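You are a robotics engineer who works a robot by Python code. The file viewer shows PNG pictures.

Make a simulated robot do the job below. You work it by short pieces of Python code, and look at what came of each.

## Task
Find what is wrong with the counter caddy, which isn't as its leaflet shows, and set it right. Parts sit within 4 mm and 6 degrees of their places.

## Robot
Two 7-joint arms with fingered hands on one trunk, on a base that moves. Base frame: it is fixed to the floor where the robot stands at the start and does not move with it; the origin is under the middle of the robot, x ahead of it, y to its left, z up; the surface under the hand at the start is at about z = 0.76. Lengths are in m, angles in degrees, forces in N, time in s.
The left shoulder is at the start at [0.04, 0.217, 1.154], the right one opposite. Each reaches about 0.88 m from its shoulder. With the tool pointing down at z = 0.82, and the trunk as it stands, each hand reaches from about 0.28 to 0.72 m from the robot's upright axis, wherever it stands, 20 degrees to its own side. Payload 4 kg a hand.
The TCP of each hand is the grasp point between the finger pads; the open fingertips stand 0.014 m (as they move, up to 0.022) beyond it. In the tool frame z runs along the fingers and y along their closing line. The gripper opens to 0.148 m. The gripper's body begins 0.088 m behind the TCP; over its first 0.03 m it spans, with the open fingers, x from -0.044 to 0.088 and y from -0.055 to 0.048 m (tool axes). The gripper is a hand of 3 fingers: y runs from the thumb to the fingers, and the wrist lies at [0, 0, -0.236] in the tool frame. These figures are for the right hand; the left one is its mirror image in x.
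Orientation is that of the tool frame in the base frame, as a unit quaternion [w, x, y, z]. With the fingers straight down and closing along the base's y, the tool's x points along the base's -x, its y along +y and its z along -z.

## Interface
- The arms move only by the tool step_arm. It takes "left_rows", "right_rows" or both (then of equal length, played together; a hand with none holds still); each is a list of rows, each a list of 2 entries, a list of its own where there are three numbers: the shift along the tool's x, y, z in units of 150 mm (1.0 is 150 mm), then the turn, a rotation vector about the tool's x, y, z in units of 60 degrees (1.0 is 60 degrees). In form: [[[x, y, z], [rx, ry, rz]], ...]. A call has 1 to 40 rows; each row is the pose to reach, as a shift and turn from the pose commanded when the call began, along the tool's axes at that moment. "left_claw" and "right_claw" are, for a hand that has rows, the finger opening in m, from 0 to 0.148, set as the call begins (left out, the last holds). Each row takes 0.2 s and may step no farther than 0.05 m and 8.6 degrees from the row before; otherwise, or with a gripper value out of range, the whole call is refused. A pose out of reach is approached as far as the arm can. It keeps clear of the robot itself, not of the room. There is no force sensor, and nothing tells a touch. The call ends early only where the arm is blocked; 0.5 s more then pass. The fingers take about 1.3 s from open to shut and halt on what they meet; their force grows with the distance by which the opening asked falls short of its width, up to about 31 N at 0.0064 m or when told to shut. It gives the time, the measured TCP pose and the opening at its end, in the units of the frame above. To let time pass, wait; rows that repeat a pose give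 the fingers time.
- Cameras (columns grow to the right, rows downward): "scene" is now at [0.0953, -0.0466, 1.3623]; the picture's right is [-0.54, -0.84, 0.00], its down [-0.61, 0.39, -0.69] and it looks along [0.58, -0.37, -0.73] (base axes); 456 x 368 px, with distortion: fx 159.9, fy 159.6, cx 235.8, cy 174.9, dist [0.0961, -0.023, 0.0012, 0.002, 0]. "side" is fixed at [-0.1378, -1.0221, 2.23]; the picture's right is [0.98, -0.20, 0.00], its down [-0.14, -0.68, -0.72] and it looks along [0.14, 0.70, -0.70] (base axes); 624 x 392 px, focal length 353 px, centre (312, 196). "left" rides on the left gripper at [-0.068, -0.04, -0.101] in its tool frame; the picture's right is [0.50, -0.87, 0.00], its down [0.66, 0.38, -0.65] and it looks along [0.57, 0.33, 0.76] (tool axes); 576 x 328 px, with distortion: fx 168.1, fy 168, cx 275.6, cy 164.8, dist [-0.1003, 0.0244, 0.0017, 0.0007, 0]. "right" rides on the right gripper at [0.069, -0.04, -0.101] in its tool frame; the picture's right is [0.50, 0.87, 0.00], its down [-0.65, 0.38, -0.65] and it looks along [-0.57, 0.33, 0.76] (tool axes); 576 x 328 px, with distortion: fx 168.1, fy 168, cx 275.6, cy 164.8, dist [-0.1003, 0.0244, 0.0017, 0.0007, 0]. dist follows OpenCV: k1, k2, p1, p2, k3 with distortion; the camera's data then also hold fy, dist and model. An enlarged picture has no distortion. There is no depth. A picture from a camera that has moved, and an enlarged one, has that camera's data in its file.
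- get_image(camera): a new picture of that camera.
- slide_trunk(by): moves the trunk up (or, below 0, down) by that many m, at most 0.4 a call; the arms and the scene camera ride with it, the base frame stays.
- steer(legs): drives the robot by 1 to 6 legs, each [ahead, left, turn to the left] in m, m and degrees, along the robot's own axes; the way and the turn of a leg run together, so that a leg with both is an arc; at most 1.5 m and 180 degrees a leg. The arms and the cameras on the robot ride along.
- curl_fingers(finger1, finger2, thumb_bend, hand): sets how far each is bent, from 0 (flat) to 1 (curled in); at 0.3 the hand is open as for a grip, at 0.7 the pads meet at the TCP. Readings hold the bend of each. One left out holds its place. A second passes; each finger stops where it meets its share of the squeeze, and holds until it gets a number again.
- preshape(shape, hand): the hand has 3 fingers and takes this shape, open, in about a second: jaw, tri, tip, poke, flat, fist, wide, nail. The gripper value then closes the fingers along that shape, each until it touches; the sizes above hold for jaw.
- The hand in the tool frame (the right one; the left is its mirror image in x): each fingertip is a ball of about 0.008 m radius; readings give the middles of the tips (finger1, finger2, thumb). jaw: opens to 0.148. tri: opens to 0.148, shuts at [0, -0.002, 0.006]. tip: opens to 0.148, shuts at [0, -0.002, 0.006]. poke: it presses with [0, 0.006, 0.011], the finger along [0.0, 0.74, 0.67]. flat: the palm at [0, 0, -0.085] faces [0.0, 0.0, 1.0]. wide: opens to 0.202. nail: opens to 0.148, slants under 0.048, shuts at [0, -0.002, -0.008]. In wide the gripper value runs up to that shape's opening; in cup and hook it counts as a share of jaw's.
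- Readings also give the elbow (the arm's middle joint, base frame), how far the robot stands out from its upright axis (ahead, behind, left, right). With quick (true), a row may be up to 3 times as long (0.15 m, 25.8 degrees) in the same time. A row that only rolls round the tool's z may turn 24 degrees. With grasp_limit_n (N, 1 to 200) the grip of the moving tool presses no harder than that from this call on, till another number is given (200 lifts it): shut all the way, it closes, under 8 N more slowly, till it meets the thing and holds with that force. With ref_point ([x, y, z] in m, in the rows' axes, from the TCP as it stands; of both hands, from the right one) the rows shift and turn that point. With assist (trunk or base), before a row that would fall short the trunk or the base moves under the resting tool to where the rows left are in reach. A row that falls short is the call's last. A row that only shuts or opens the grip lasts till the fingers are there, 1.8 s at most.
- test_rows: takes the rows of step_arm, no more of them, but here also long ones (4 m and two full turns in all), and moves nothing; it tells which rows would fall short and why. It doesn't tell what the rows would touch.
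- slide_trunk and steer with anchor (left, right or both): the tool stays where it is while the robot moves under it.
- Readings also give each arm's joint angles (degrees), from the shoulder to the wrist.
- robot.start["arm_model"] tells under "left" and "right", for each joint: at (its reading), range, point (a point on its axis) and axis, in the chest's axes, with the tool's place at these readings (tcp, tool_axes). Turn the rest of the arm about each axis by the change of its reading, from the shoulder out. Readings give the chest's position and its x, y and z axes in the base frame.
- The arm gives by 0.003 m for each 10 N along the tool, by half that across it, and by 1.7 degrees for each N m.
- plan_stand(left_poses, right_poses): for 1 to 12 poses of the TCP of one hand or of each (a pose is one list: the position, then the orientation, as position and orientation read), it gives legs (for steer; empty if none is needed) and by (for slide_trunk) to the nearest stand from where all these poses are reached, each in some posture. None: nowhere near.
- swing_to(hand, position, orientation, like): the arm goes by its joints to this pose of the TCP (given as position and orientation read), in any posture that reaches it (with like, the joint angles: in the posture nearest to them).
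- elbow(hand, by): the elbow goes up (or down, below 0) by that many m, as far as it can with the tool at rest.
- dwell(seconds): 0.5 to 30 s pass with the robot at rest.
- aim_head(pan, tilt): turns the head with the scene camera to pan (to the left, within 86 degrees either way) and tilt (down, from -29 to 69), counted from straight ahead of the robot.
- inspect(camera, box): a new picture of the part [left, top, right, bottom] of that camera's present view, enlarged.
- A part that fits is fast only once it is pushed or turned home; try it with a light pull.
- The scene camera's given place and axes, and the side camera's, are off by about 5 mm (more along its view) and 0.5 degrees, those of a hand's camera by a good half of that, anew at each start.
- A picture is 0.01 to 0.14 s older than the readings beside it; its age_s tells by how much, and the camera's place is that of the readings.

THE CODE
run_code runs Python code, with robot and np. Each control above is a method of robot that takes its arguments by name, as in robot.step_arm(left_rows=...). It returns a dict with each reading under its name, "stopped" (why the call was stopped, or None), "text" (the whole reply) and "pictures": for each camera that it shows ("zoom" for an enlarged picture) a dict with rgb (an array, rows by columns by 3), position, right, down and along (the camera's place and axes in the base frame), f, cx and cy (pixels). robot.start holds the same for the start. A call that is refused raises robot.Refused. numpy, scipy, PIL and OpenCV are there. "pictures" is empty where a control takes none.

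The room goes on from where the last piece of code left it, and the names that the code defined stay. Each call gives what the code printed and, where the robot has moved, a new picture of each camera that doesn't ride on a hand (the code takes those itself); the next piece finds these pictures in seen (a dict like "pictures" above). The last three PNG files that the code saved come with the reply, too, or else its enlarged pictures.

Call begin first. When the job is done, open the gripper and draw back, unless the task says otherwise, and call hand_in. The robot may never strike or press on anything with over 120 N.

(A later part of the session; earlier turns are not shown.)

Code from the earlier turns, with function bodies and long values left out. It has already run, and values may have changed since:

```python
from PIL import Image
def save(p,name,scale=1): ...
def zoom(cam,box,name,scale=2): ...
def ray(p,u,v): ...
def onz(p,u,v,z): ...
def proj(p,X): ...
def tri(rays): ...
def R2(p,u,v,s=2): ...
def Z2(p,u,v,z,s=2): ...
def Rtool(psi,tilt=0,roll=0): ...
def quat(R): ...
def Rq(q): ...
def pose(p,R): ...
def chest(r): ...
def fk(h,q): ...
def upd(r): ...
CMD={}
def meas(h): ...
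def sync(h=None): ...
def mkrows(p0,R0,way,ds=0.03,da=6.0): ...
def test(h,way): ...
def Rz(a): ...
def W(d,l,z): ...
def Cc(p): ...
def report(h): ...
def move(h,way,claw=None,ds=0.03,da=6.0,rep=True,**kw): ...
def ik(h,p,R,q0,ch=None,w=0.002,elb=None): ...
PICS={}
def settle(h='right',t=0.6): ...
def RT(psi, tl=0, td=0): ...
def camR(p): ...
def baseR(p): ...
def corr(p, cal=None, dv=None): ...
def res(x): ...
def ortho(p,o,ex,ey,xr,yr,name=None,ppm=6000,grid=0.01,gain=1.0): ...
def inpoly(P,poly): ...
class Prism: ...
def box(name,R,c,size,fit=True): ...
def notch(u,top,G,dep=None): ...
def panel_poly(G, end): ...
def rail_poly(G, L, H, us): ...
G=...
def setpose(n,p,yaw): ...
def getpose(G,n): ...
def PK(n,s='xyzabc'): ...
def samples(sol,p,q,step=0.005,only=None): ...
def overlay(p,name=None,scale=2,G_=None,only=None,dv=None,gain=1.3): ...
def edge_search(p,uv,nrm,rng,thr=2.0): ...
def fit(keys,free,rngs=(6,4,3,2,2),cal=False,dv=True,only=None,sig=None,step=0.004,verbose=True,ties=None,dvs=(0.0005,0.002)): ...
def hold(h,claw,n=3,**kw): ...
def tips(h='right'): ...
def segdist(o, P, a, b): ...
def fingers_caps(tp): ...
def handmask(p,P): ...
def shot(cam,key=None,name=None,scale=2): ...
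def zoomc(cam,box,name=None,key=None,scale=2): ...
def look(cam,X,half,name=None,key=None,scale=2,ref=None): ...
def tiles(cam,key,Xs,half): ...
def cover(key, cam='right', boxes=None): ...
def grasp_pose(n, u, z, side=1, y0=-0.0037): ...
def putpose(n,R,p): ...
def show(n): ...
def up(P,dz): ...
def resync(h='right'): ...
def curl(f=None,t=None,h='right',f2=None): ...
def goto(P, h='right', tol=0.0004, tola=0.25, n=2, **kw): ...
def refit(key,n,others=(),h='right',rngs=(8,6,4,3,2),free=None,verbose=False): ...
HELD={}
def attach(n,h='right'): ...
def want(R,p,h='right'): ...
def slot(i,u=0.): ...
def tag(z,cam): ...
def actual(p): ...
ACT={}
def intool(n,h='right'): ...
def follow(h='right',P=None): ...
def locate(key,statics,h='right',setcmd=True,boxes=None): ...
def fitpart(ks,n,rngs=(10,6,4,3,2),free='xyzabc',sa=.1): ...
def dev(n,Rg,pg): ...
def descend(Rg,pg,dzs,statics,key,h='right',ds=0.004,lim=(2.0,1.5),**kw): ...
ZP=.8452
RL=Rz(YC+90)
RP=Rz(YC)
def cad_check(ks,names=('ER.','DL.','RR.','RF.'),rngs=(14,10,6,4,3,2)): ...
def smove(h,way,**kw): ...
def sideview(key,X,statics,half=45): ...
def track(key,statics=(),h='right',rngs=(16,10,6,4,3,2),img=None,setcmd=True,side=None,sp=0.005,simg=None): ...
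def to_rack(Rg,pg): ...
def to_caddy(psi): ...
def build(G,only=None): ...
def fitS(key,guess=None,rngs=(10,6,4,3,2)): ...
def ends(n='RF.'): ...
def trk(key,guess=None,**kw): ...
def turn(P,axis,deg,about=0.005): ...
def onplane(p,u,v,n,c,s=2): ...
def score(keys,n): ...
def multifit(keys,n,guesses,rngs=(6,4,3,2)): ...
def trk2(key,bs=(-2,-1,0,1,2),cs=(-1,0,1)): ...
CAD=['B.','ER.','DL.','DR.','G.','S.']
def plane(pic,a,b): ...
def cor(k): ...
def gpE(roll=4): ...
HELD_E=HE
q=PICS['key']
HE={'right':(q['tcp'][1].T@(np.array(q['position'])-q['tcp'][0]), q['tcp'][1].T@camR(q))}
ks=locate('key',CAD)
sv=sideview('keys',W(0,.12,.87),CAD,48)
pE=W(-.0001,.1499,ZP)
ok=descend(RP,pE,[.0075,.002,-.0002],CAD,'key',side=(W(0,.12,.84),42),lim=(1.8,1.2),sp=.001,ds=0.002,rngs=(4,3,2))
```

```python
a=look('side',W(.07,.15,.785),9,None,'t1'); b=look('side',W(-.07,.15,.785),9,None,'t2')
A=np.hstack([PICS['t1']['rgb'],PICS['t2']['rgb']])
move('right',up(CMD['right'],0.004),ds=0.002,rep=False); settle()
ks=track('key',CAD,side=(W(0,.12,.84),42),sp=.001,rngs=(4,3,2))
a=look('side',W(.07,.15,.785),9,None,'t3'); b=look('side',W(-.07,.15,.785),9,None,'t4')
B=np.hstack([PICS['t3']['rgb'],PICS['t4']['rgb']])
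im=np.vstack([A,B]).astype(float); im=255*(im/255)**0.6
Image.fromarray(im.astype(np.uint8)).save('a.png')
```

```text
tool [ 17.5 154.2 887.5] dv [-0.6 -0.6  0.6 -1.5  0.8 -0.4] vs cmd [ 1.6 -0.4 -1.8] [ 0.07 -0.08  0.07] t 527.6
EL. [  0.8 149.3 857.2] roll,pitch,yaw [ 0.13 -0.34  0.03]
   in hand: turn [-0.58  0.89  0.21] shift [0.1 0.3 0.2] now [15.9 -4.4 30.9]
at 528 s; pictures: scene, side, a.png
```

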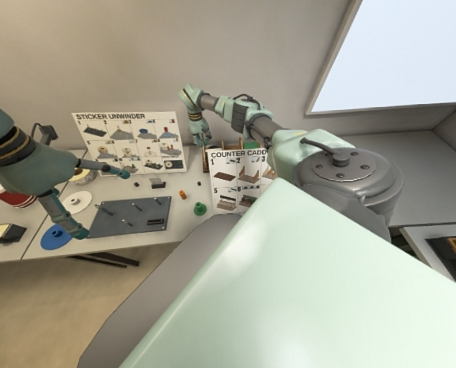

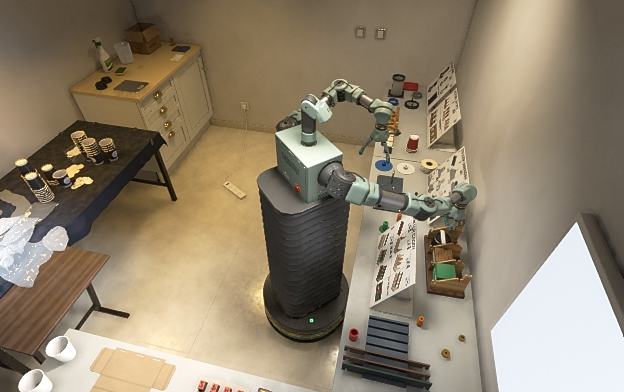

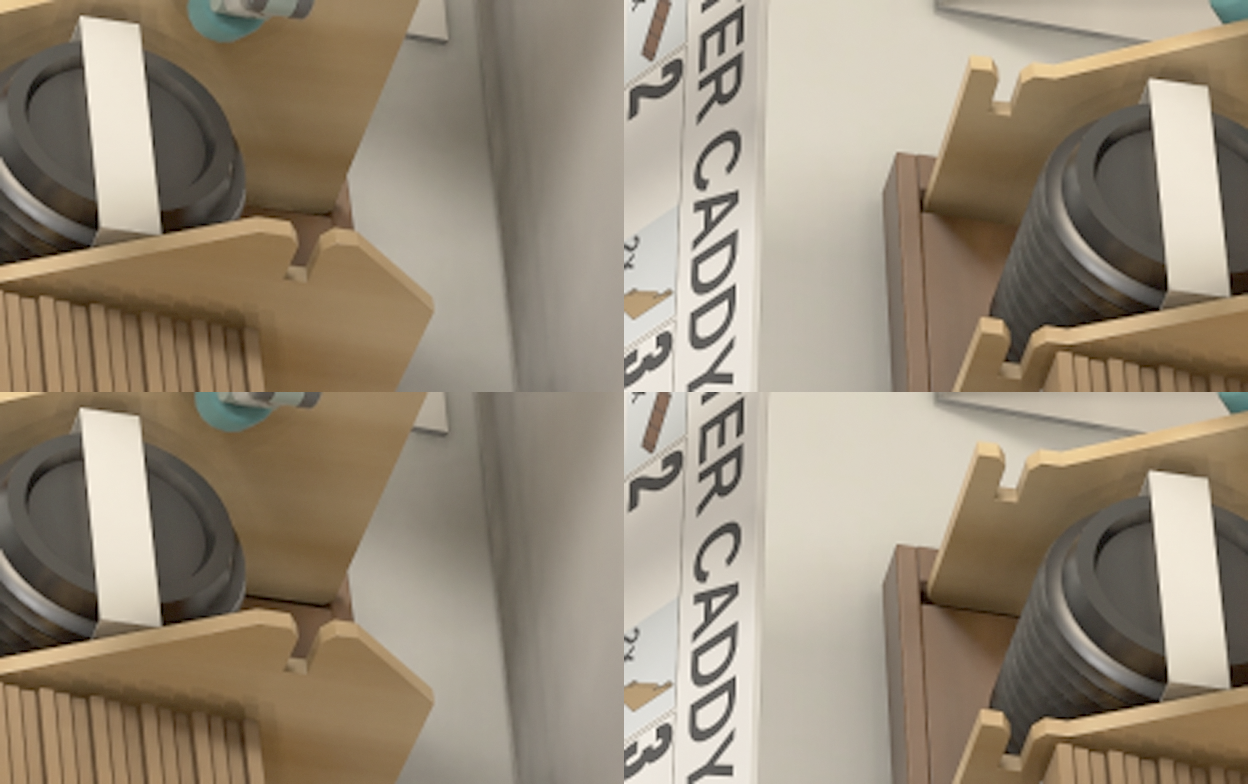

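```python
pE=W(-.0011,.1499,ZP)
ok=descend(RP,pE,[.0125,.008],CAD,'key',side=(W(0,.12,.84),42),lim=(1.8,.9),sp=.001,ds=0.002,rngs=(4,3,2))
if ok: ok=descend(RP,pE,[.003,-.0002],CAD,'key',side=(W(0,.12,.84),42),lim=(1.8,.9),sp=.001,ds=0.002,rngs=(4,3,2))
overlay(PICS['key'],'a.png',2); overlay(PICS['keys'],'b.png',2)
print(ok); report('right'); tips('right')
```

```text
tool [ 15.5 155.6 887.9] dv [-0.4 -0.6  0.2 -0.8  0.  -1.2] vs cmd [-0.3  0.8 -0. ] [0.03 0.23 0.03] t 528.6
EL. [ -1.2 150.5 857.5] roll,pitch,yaw [-0.55  0.01  0.01]
   in hand: turn [ 0.58 -0.21  0.04] shift [-0.3 -0.2  0.2] now [15.6 -4.6 31.1]
   off target [-0.1  0.6 -0.2] [-0.55  0.01  0.01]
tool [ 15.7 154.2 883.2] dv [-0.6 -0.2 -0.3 -0.5  0.2 -1.2] vs cmd [ 0.1 -0.6 -0.5] [-0.04  0.13  0.02] t 530.2
EL. [ -1.1 149.3 852.8] roll,pitch,yaw [-0.15 -0.11 -0.06]
   in hand: turn [ 0.1  -0.24  0.08] shift [ 0.1 -0.1 -0.1] now [15.7 -4.6 31.1]
   off target [-0.  -0.6 -0.4] [-0.15 -0.11 -0.06]
tool [ 15.7 155.  878.8] dv [-0.4 -0.5  0.9 -0.9 -0.5 -0.7] vs cmd [-0.2  0.2  0.2] [ 0.27 -0.09 -0.08] t 531.7
EL. [ -1.2 149.8 848.4] roll,pitch,yaw [-0.6  -0.23 -0.03]
   in hand: turn [ 0.88 -0.14 -0.01] shift [-0.1 -0.4 -0. ] now [15.6 -5.  31. ]
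   off target [-0.1 -0.1  0.2] [-0.6  -0.23 -0.04]
tool [ 16.2 154.6 875.6] dv [-0.8  0.1  0.4  0.3  0.5 -0.4] vs cmd [ 0.4 -0.1  0.3] [-0.17 -0.2  -0.07] t 532.9
EL. [ -0.7 149.6 845.4] roll,pitch,yaw [-0.42 -0.05 -0.05]
   in hand: turn [ 0.25  0.15 -0.  ] shift [ 0.1 -0.1 -0.2] now [15.7 -5.1 30.9]
   off target [ 0.4 -0.3  0.4] [-0.42 -0.05 -0.05]
True
right C [0.0171 0.155  0.8758] err mm [0.8 0.4 0.2] rot err [-0.04 -0.07  0.  ] w 0.006 q [64.3, 35.6, -63.2, 42.6, -141.0, 100.2, 104.9] elb [-0.187 -0.024  1.166] t 532.9
0.006 [0.71, 0.71, 0.67] [[0.0055, 0.0046, 0.005], [-0.005, 0.0039, 0.0038], [0.0003, -0.0125, 0.006]]
at 533 s; pictures: scene, side, a.png, b.png
```

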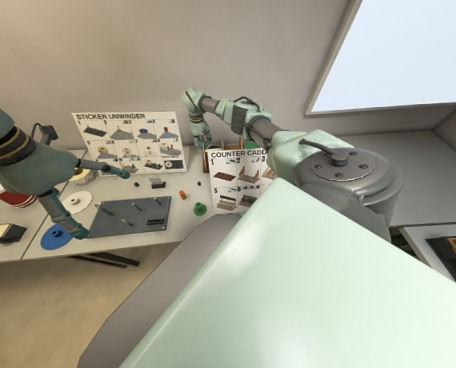

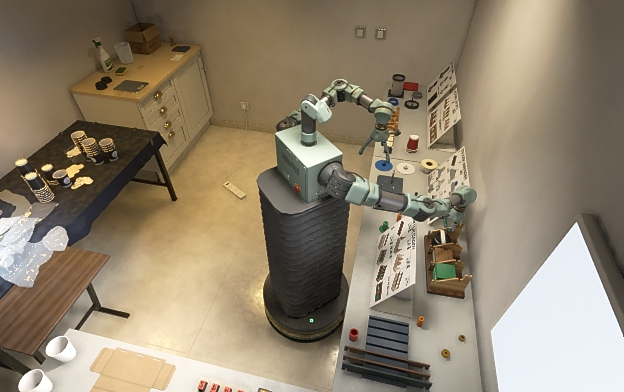

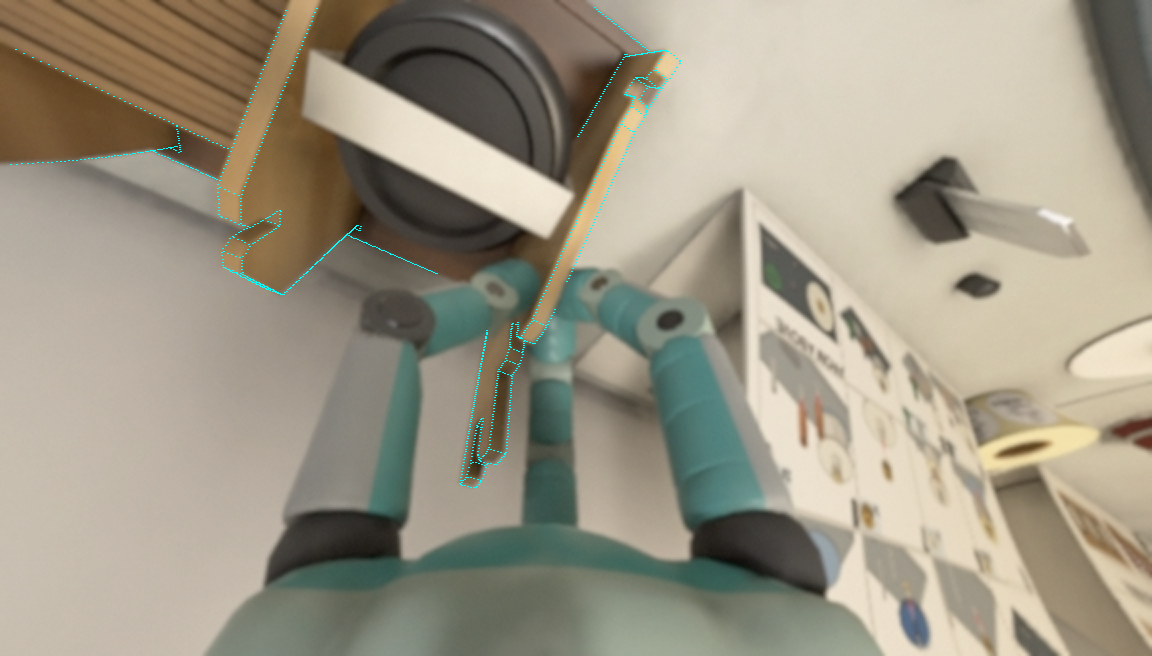

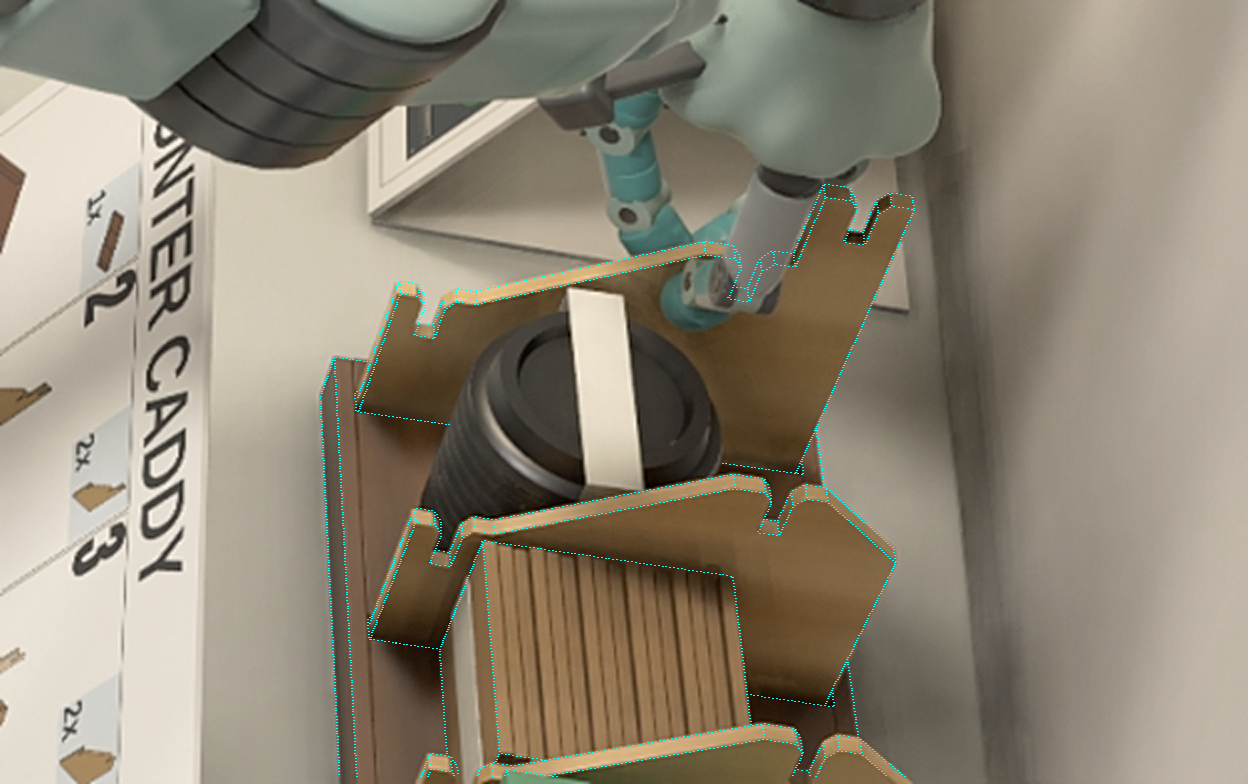

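```python
hold('right',0.02,n=3); HELD.pop('right'); settle()
ks=locate('key',CAD); fitpart(ks,'EL.',rngs=(6,4,3,2))
move('right',up(CMD['right'],0.03),ds=0.006,rep=False)
move('right',up(CMD['right'],0.09),ds=0.015); settle()
ks=locate('key',CAD); sv=sideview('keys',W(0,0.02,.84),['B.','G.','S.'],52)
for n in ['EL.','DL.','DR.','ER.']: fitpart(ks+[sv],n,rngs=(4,3,2))
overlay(PICS['key'],'a.png',2); overlay(PICS['keys'],'b.png',2)
```

```text
tool [ 16.3 154.8 875.2] dv [-0.8 -0.5  0.4 -0.7  0.4 -0.5] vs cmd [ 0.   0.2 -0.4] [ 0.04 -0.01 -0.01] t 535.1
EL. [ -0.5 149.1 845.2] roll,pitch,yaw [-0.06  0.06 -0.04]
right C [0.0169 0.1561 0.9958] err mm [0.6 1.3 0.6] rot err [ 0.04 -0.03  0.01] w 0.0201 q [75.8, 42.1, -68.8, 55.1, -141.6, 115.5, 104.7] elb [-0.171 -0.053  1.227] t 538.3
tool [ 16.7 155.5 995.8] dv [-0.9 -0.2 -0.2 -0.7  1.6 -0.8] vs cmd [0.4 0.7 0.6] [-0.    0.04  0.03] t 538.9
EL. [ -0.9 149.2 846.1] roll,pitch,yaw [ 0.15 -0.07 -0.07]
DL. [ -0.8  49.5 845.9] roll,pitch,yaw [-0.07  0.14 -0.17]
DR. [ -0.8 -49.7 845.6] roll,pitch,yaw [ 0.03 -0.01 -0.19]
ER. [  -0.4 -149.8  845.6] roll,pitch,yaw [0.19 0.29 0.06]
at 539 s; pictures: scene, side, a.png, b.png
```

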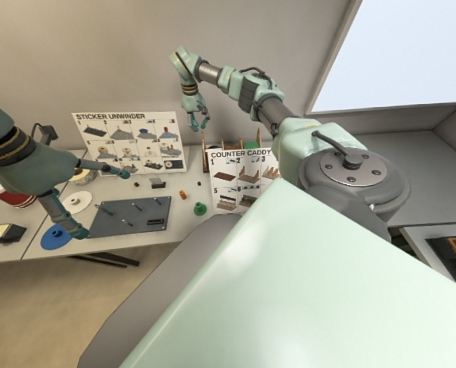

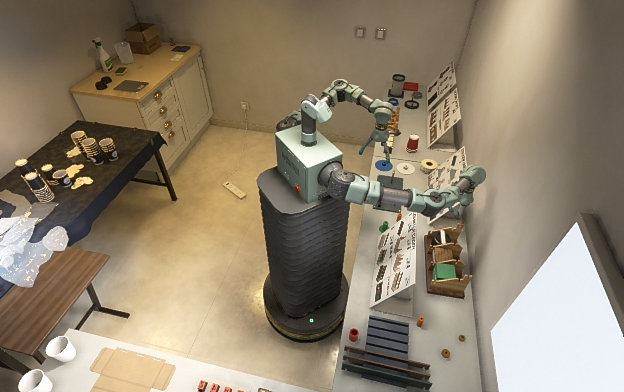

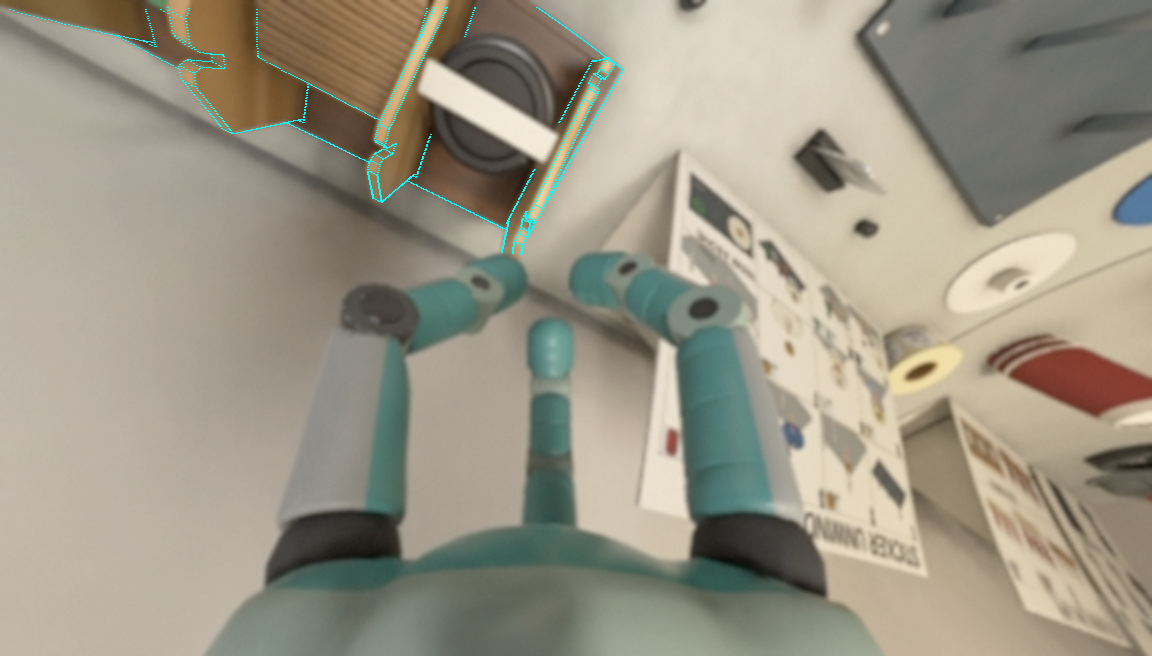

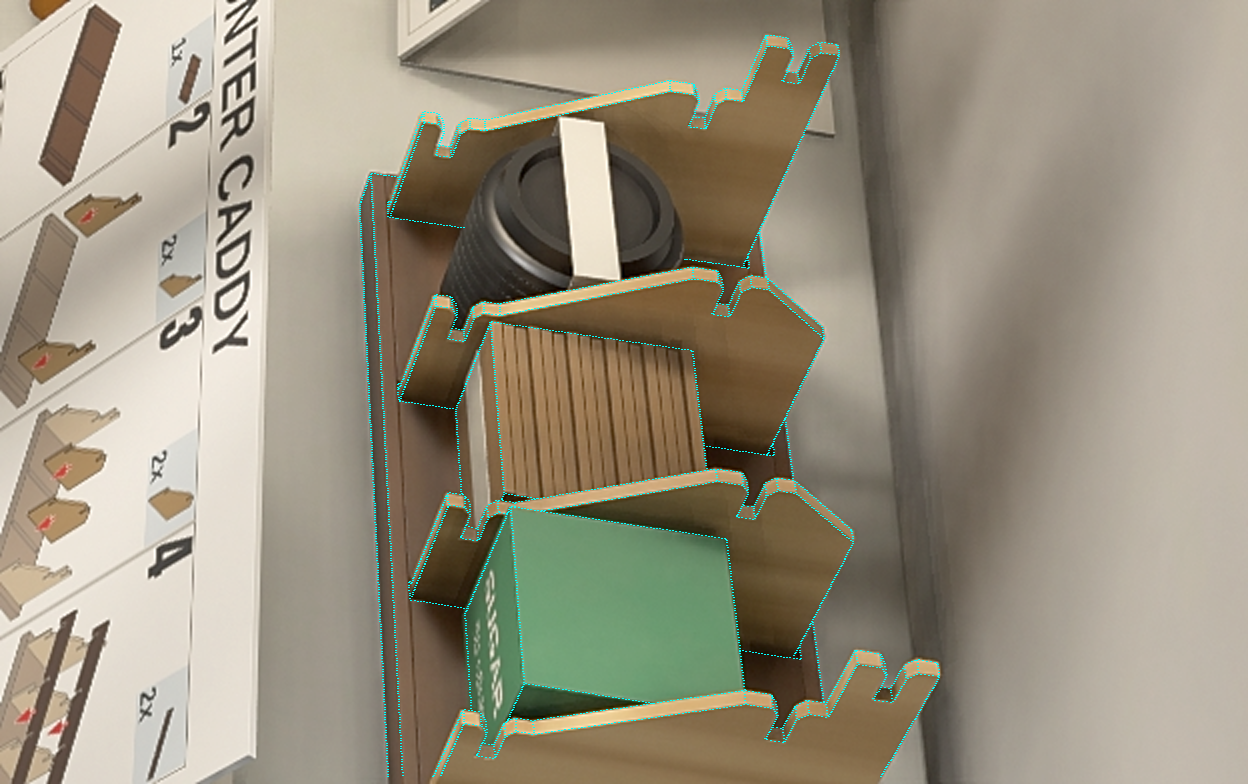

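```python
for n in ['EL.','DL.','DR.','ER.']:
    R,p=getpose(G,n); putpose(n,RP,np.array([p[0],p[1],.8454]))
CAD=['B.','ER.','DL.','DR.','EL.','G.','S.']
KS=['K.','H.','RR.']
smove('right',[(W(.01,.1,1.08),Rtool(-15)),(W(-.04,-.2,1.11),Rtool(20)),(W(-.2,-.46,1.11),Rtool(75))],ds=0.025,da=6)
gp=grasp_pose('RF.',0,-.0075,side=-1,y0=-0.0045)
smove('right',[(W(-.25,-.51,1.03),Rtool(155)),(gp[0]+[0,0,.12],gp[1])],ds=0.02,da=7); settle()
ks=locate('key',KS); sv=sideview('keys',gp[0],['K.'],62)
fitpart(ks+[sv],'RF.',rngs=(6,4,3,2))
overlay(PICS['key'],'a.png',2); overlay(PICS['keys'],'b.png',2)
```

```text
right C [-0.1983 -0.4617  1.1089] err mm [ 1.7 -1.7 -1.1] rot err [ 0.07  0.35 -0.02] w 0.0201 q [77.2, 130.2, -79.6, 88.5, -117.7, 110.8, -41.8] elb [-0.481 -0.44   1.338] t 546.1
right C [-0.2547 -0.5138  0.9222] err mm [ 4.  -1.2 -1.8] rot err [0.07 0.24 0.4 ] w 0.0201 q [93.8, 133.9, -113.7, 82.2, -113.2, 81.9, -119.9] elb [-0.506 -0.447  1.262] t 550.2
tool [-255.8 -514.3  923.1] dv [ 0.1 -0.1  0.4 -1.2  0.1 -0.3] vs cmd [ 3.  -1.8 -0.8] [0.07 0.26 0.35] t 550.8
RF. [-258.4 -508.1  805.5] roll,pitch,yaw [-0.06  0.07 -2.48]
at 551 s; pictures: scene, side, a.png, b.png
```

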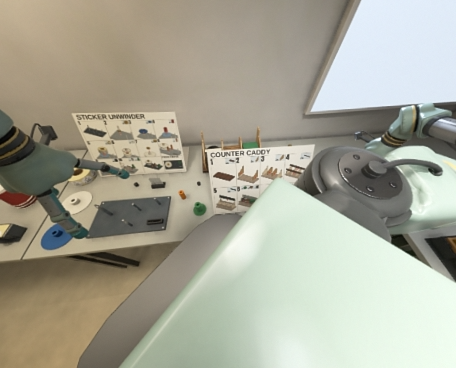

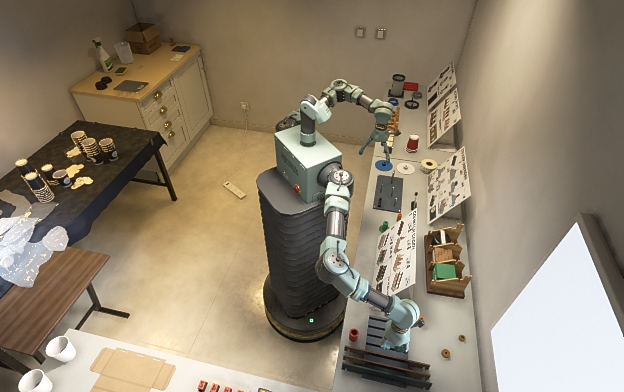

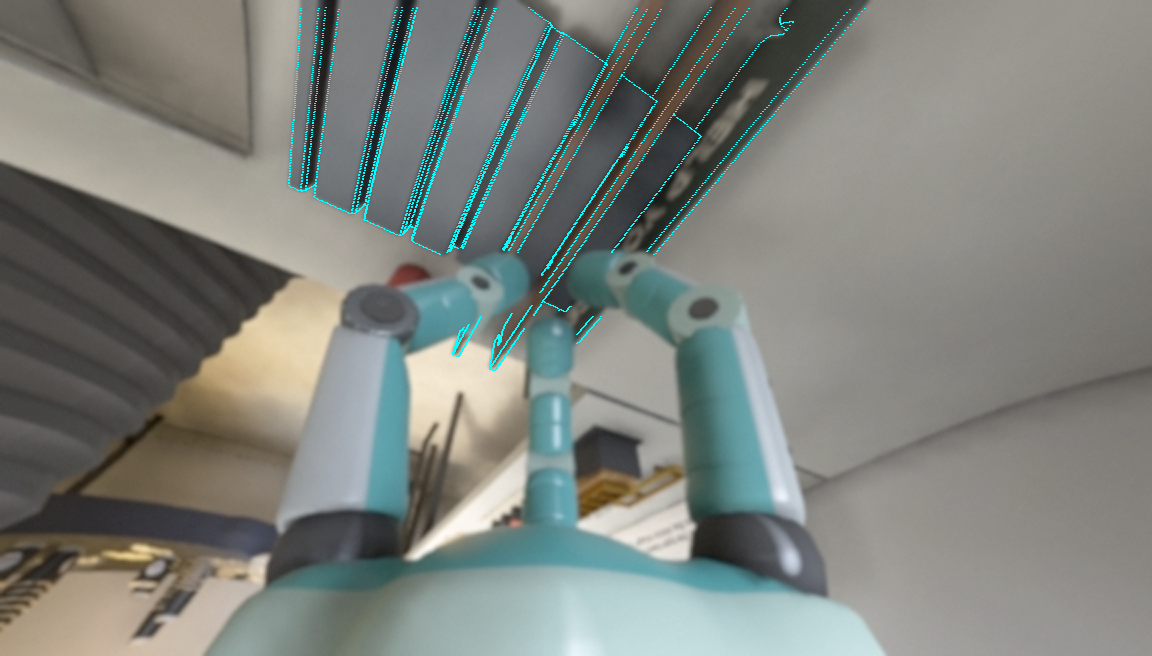

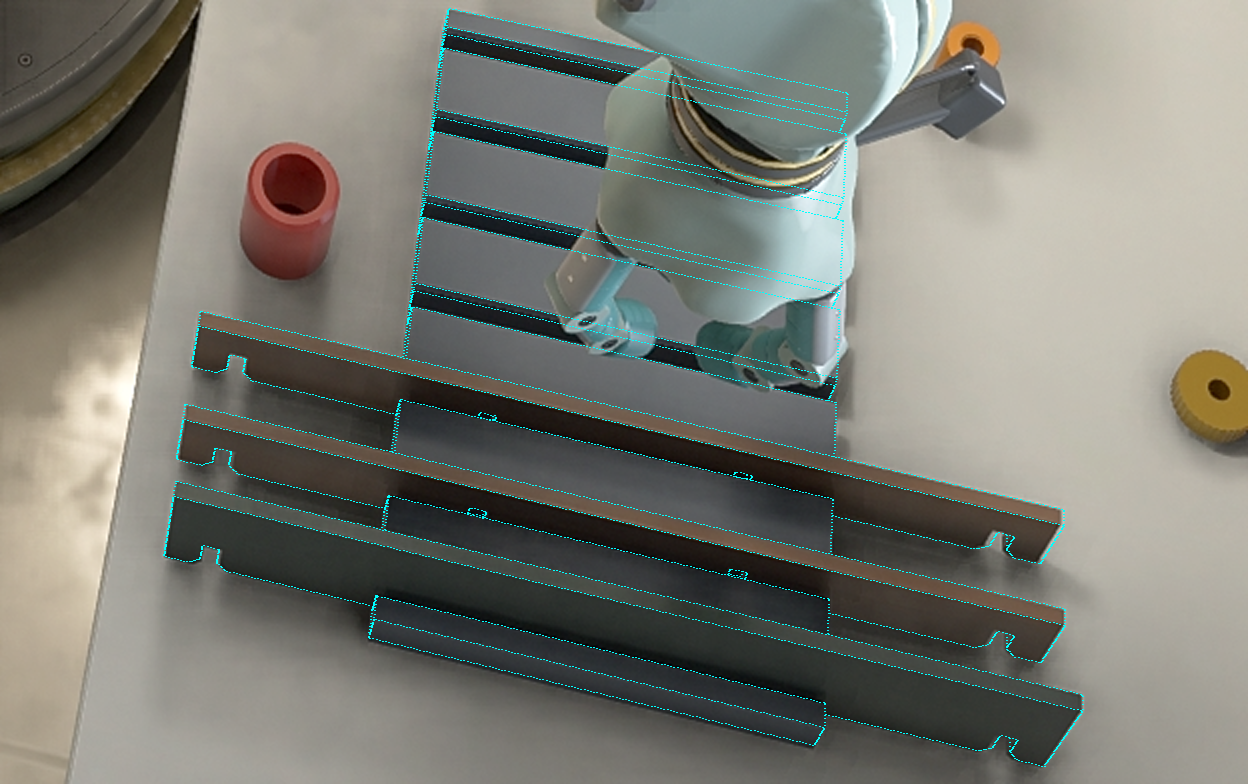

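```python
def grab_bar(n,z,statics,y0=-0.0045):
    gp=grasp_pose(n,0,z,side=-1,y0=y0)
    smove('right',[(gp[0]+[0,0,.035],gp[1])],ds=0.015); settle()
    ks=locate('key',statics)
    smove('right',[(gp[0]+[0,0,.006],gp[1])],ds=0.008,rep=False); settle()
    ks=locate('key',statics)
    move('right',gp,ds=0.003,rep=False); settle()
    ks=locate('key',statics); print('grasp err',(gp[1].T@(ACT['right'][0]-gp[0])*1000).round(1))
    return gp
gp=grab_bar('RF.',-.0075,KS)
r=hold('right',0.0,n=5,grasp_limit_n=15); settle(); tips('right')
ks=locate('key',KS); sv=sideview('keys',gp[0],['K.'],62); fitpart(ks+[sv],'RF.',rngs=(6,4,3,2)); attach('RF.'); print(HELD)
overlay(PICS['key'],'a.png',2); overlay(PICS['keys'],'b.png',2)
```

```text
right C [-0.2591 -0.5094  0.8386] err mm [-0.5  3.1 -0.4] rot err [ 0.17 -0.05  0.19] w 0.0201 q [106.8, 133.0, -127.9, 74.7, -115.5, 73.7, -119.1] elb [-0.499 -0.436  1.208] t 552.5
tool [-258.5 -510.1  837.3] dv [ 0.   0.  -0.8  1.4  0.   5. ] vs cmd [ 0.   2.5 -1.7] [ 0.27 -0.    0.54] t 553.1
tool [-257.9 -514.8  812.8] dv [-0.3 -0.2  1.1  0.5  1.5  1.1] vs cmd [ 0.7 -2.2  2.8] [-0.19 -0.05 -0.64] t 555.5
tool [-258.5 -513.6  804. ] dv [ 0.9  0.   1.3 -0.7  1.6  0.2] vs cmd [ 0.1 -1.  -0. ] [-0.26 -0.01 -0.13] t 557.3
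grasp err [0.1 1.  0. ]
0.0079 [0.71, 0.71, 0.67] [[0.0066, 0.0049, 0.0037], [-0.0048, 0.0038, 0.0042], [0.0001, -0.0121, 0.0045]]
tool [-258.4 -513.4  803.9] dv [ 0.9  0.   1.3 -0.1  1.6  0.1] vs cmd [ 0.2  0.2 -0.1] [ 0.05  0.02 -0.  ] t 559.4
RF. [-257.6 -508.5  807. ] roll,pitch,yaw [-0.7   0.47 -2.43]
{'right': ('RF.', array([[ 1.    , -0.0034,  0.0071],
       [-0.0033, -1.    , -0.0075],
       [ 0.0071,  0.0075, -0.9999]]), array([ 0.0005, -0.0049, -0.0031]))}
at 559 s; pictures: scene, side, a.png, b.png
```

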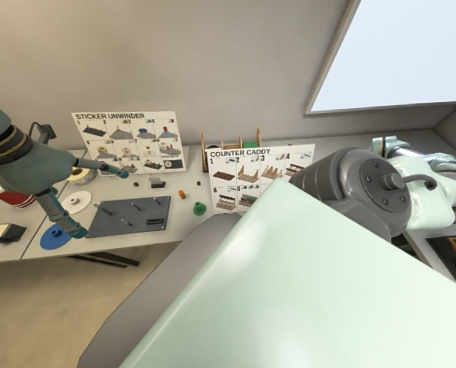

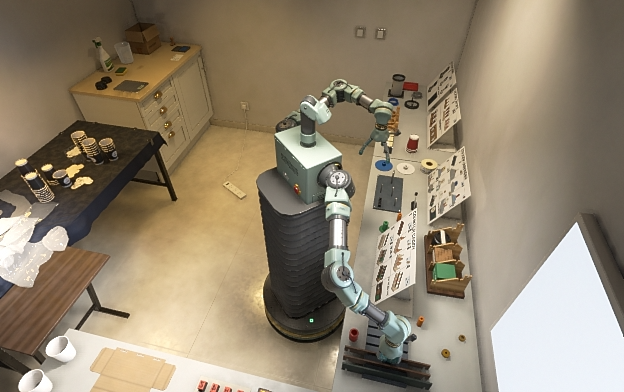

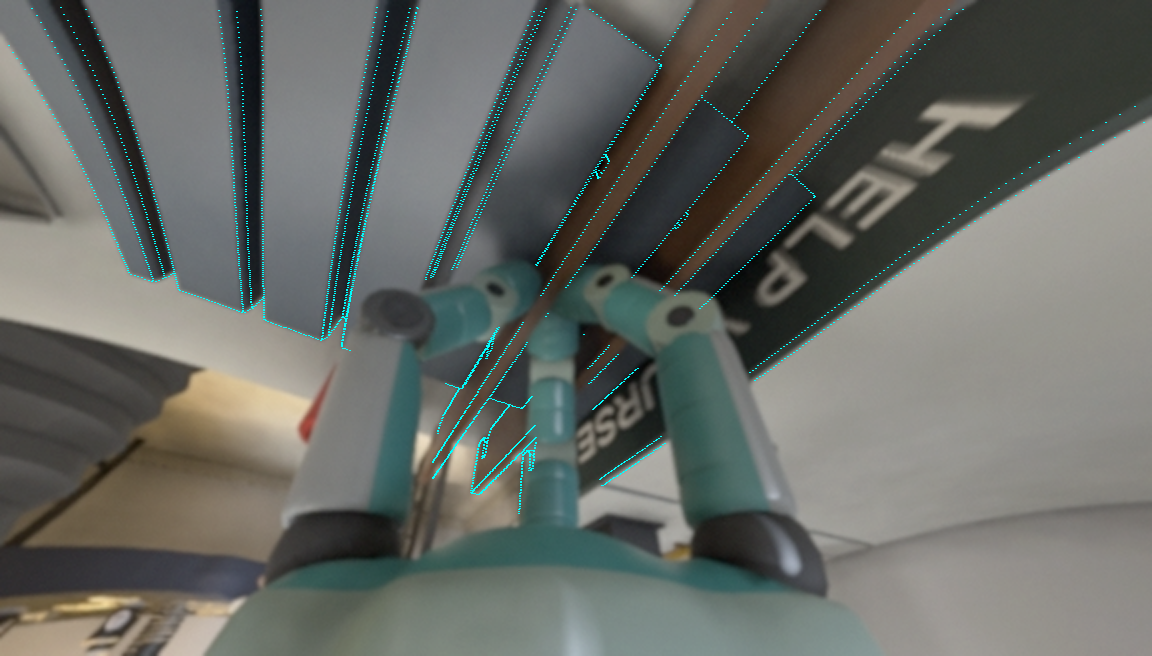

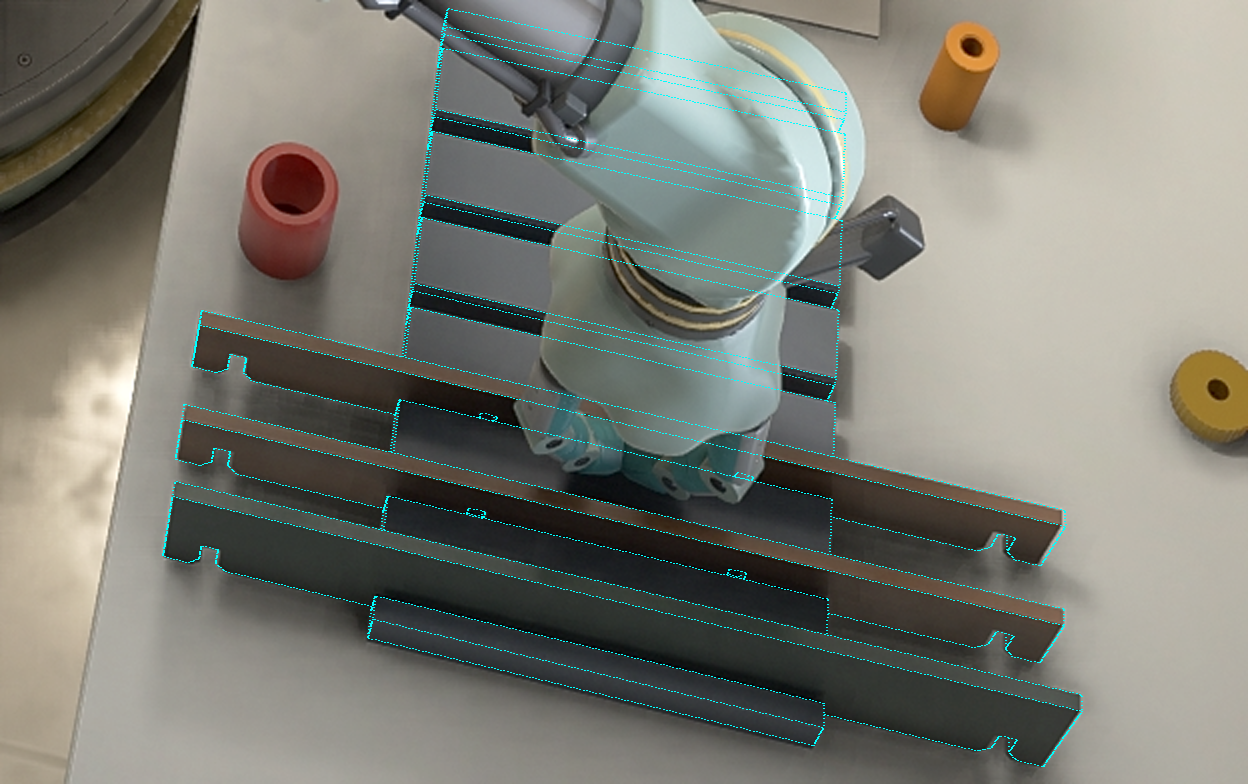

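```python
Xs=gp[0]+[0,0,.02]
move('right',up(CMD['right'],0.010),ds=0.003,rep=False); settle()
track('key',KS,side=(Xs,62),sp=.001,rngs=(8,6,4,3,2))
move('right',up(CMD['right'],0.025),ds=0.005,rep=False); settle()
track('key',KS,side=(Xs,62),sp=.001,rngs=(8,6,4,3,2))
move('right',up(CMD['right'],0.04),ds=0.012,rep=False); settle('right',1.0)
track('key',KS,side=(Xs+[0,0,.03],64),sp=.001,rngs=(8,6,4,3,2),img='a.png',simg='b.png'); tips('right')
```

```text
tool [-258.3 -513.1  814. ] dv [-0.1 -0.   1.1  1.1  2.5  0.7] vs cmd [0.1 0.3 0.1] [0.04 0.01 0.01] t 561.3
RF. [-258.5 -508.1  817.2] roll,pitch,yaw [-1.07  0.08 -2.41]
   in hand: turn [-0.41  0.4  -0.  ] shift [-1.  -0.  -0.1] now [-0.4 -4.9 -3.2]
tool [-258.9 -512.9  839. ] dv [ 0.  -0.9  1.3  0.6  0.9  0.7] vs cmd [-0.6  0.2  0. ] [-0.11  0.01 -0.01] t 563.4
RF. [-259.3 -507.8  842. ] roll,pitch,yaw [-2.37 -0.46 -3.12]
   in hand: turn [-1.19  0.53  0.71] shift [-0.2 -0.1  0.2] now [-0.7 -5.  -3. ]
tool [-258.4 -513.4  877.7] dv [ 0.4 -0.1  0.3 -0.3 -0.5  0.7] vs cmd [ 0.5 -0.5 -1.3] [ 0.03 -0.05 -0.02] t 566.0
RF. [-258.8 -508.6  880.9] roll,pitch,yaw [-1.64 -0.92 -3.54]
   in hand: turn [0.69 0.42 0.4 ] shift [-0.   0.2 -0.2] now [-0.7 -4.8 -3.2]
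0.0081 [0.71, 0.71, 0.67] [[0.0063, 0.0048, 0.0027], [-0.0048, 0.0038, 0.0042], [0.0001, -0.0121, 0.0045]]
at 566 s; pictures: scene, side, a.png, b.png
```

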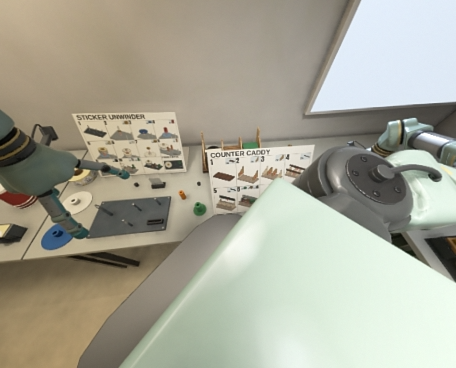

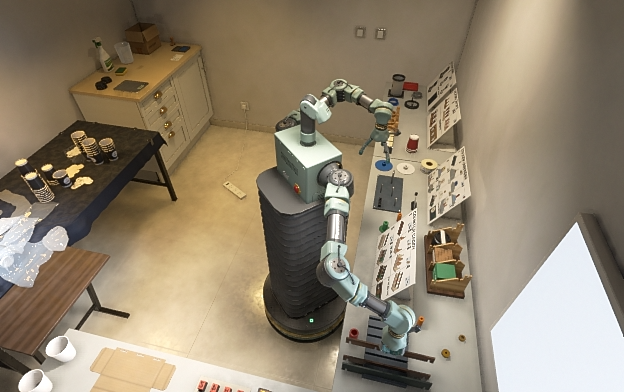

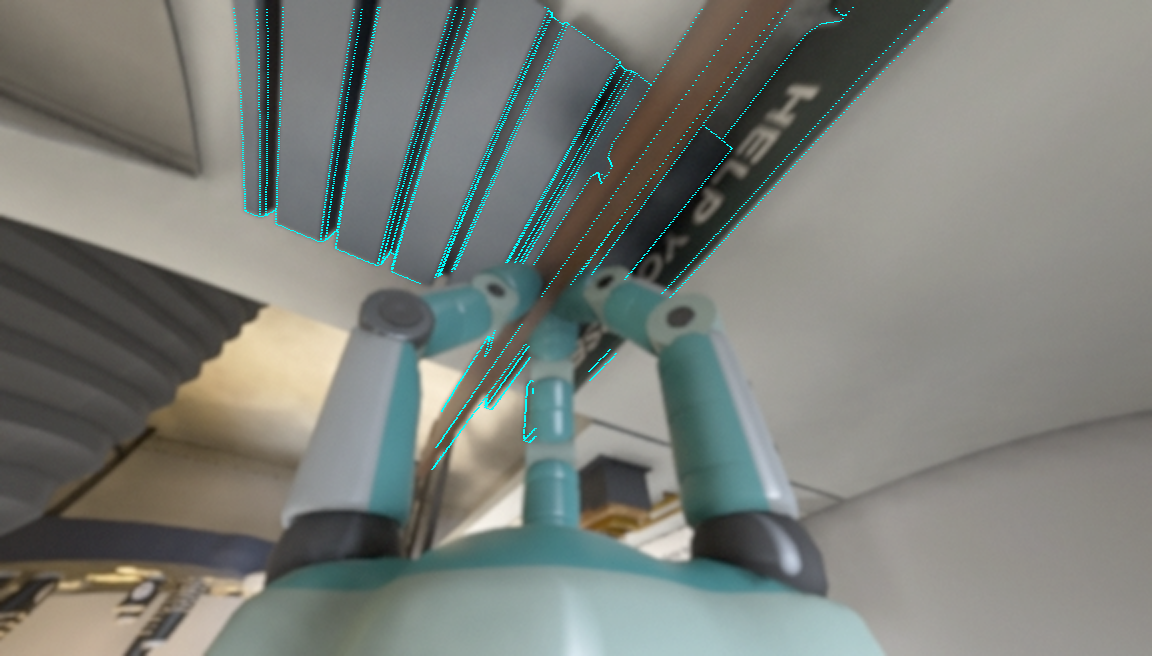

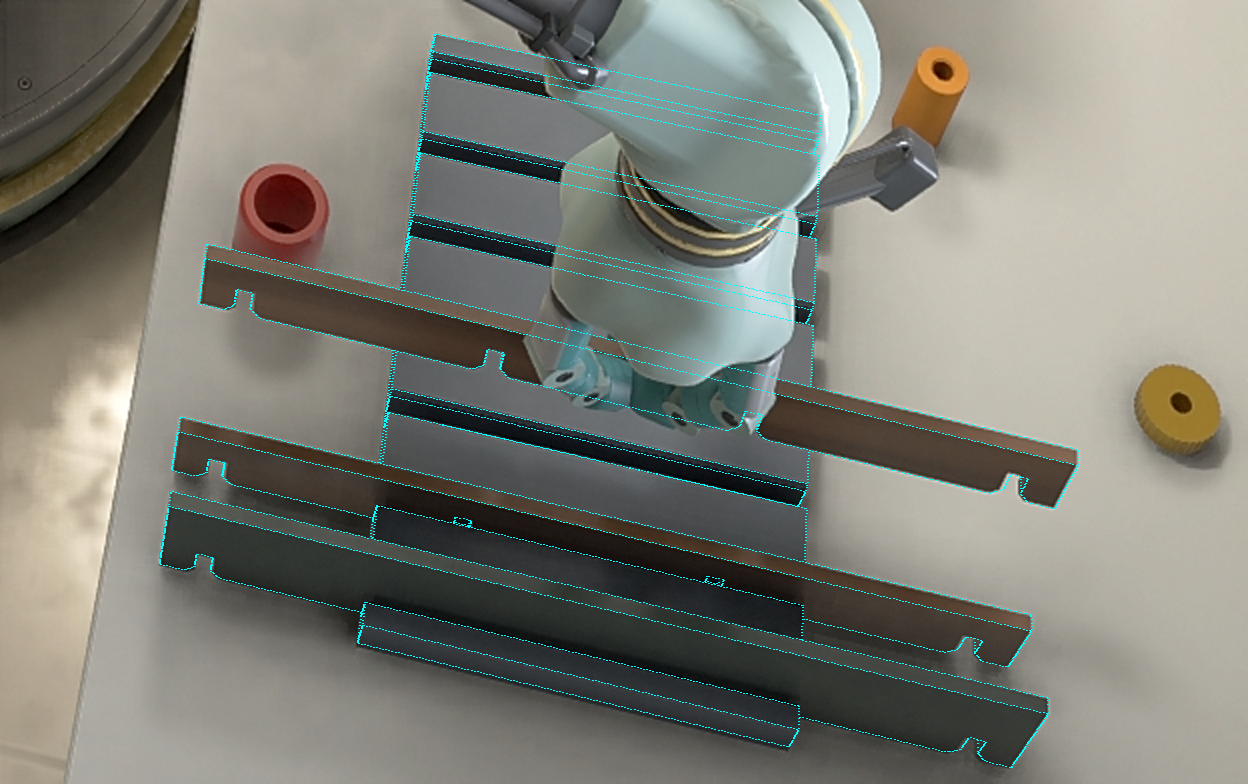

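```python
to_caddy(247.5)
pF=W(-.0622,-.0002,.8450)
smove('right',[(W(-.03,-.03,1.06),Rtool(240)),want(RL,pF+[0,0,.14])],ds=0.015,da=4); settle()
track('key',CAD,side=(W(-.05,0,.92),66),sp=.001,rngs=(10,6,4,3,2),img='a.png',simg='b.png'); dev('RF.',RL,pF+[0,0,.14]); ends('RF.'); report('right')
```

```text
right C [-0.0208 -0.0776  1.1021] err mm [-0.8  2.4  2.1] rot err [ 0.32 -0.03  0.17] w 0.0085 q [61.6, 76.4, -43.2, 88.9, -150.1, 138.7, -149.4] elb [-0.218 -0.269  1.252] t 572.4
right C [-0.0209 -0.0779  1.102 ] err mm [0. 0. 0.] rot err [0. 0. 0.] w 0.0085 q [61.7, 76.4, -43.4, 88.8, -150.2, 138.7, -149.5] elb [-0.218 -0.269  1.252] t 574.5
right C [-0.0583 -0.0005  0.9796] err mm [-0.8 -0.9 -2.1] rot err [ 0.23  0.09 -0.  ] w 0.0084 q [55.0, 69.6, -55.7, 94.9, -138.1, 114.0, -154.4] elb [-0.207 -0.236  1.216] t 577.8
tool [-58.1  -1.6 979.8] dv [-0.4 -0.6 -0.2 -2.3  0.2  0.5] vs cmd [-0.6 -2.  -1.9] [ 0.12  0.11 -0.1 ] t 578.4
RF. [-62.   -2.5 982.3] roll,pitch,yaw [ 0.97 -0.98 89.31]
   in hand: turn [0.85 0.89 0.55] shift [-0.3  0.9  0.7] now [-0.9 -3.9 -2.4]
   off target [-2.3 -0.2 -2.7] [ 0.97 -0.99 -0.68]
   ends z [np.float64(979.8), np.float64(984.9)] d [np.float64(-63.8), np.float64(-60.2)]
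right C [-0.058  -0.0007  0.9797] err mm [ 0.1  0.9 -0.1] rot err [ 0.17  0.07 -0.07] w 0.0084 q [55.0, 69.7, -55.7, 94.9, -138.1, 114.0, -154.4] elb [-0.207 -0.236  1.216] t 578.4
at 578 s; pictures: scene, side, a.png, b.png
```

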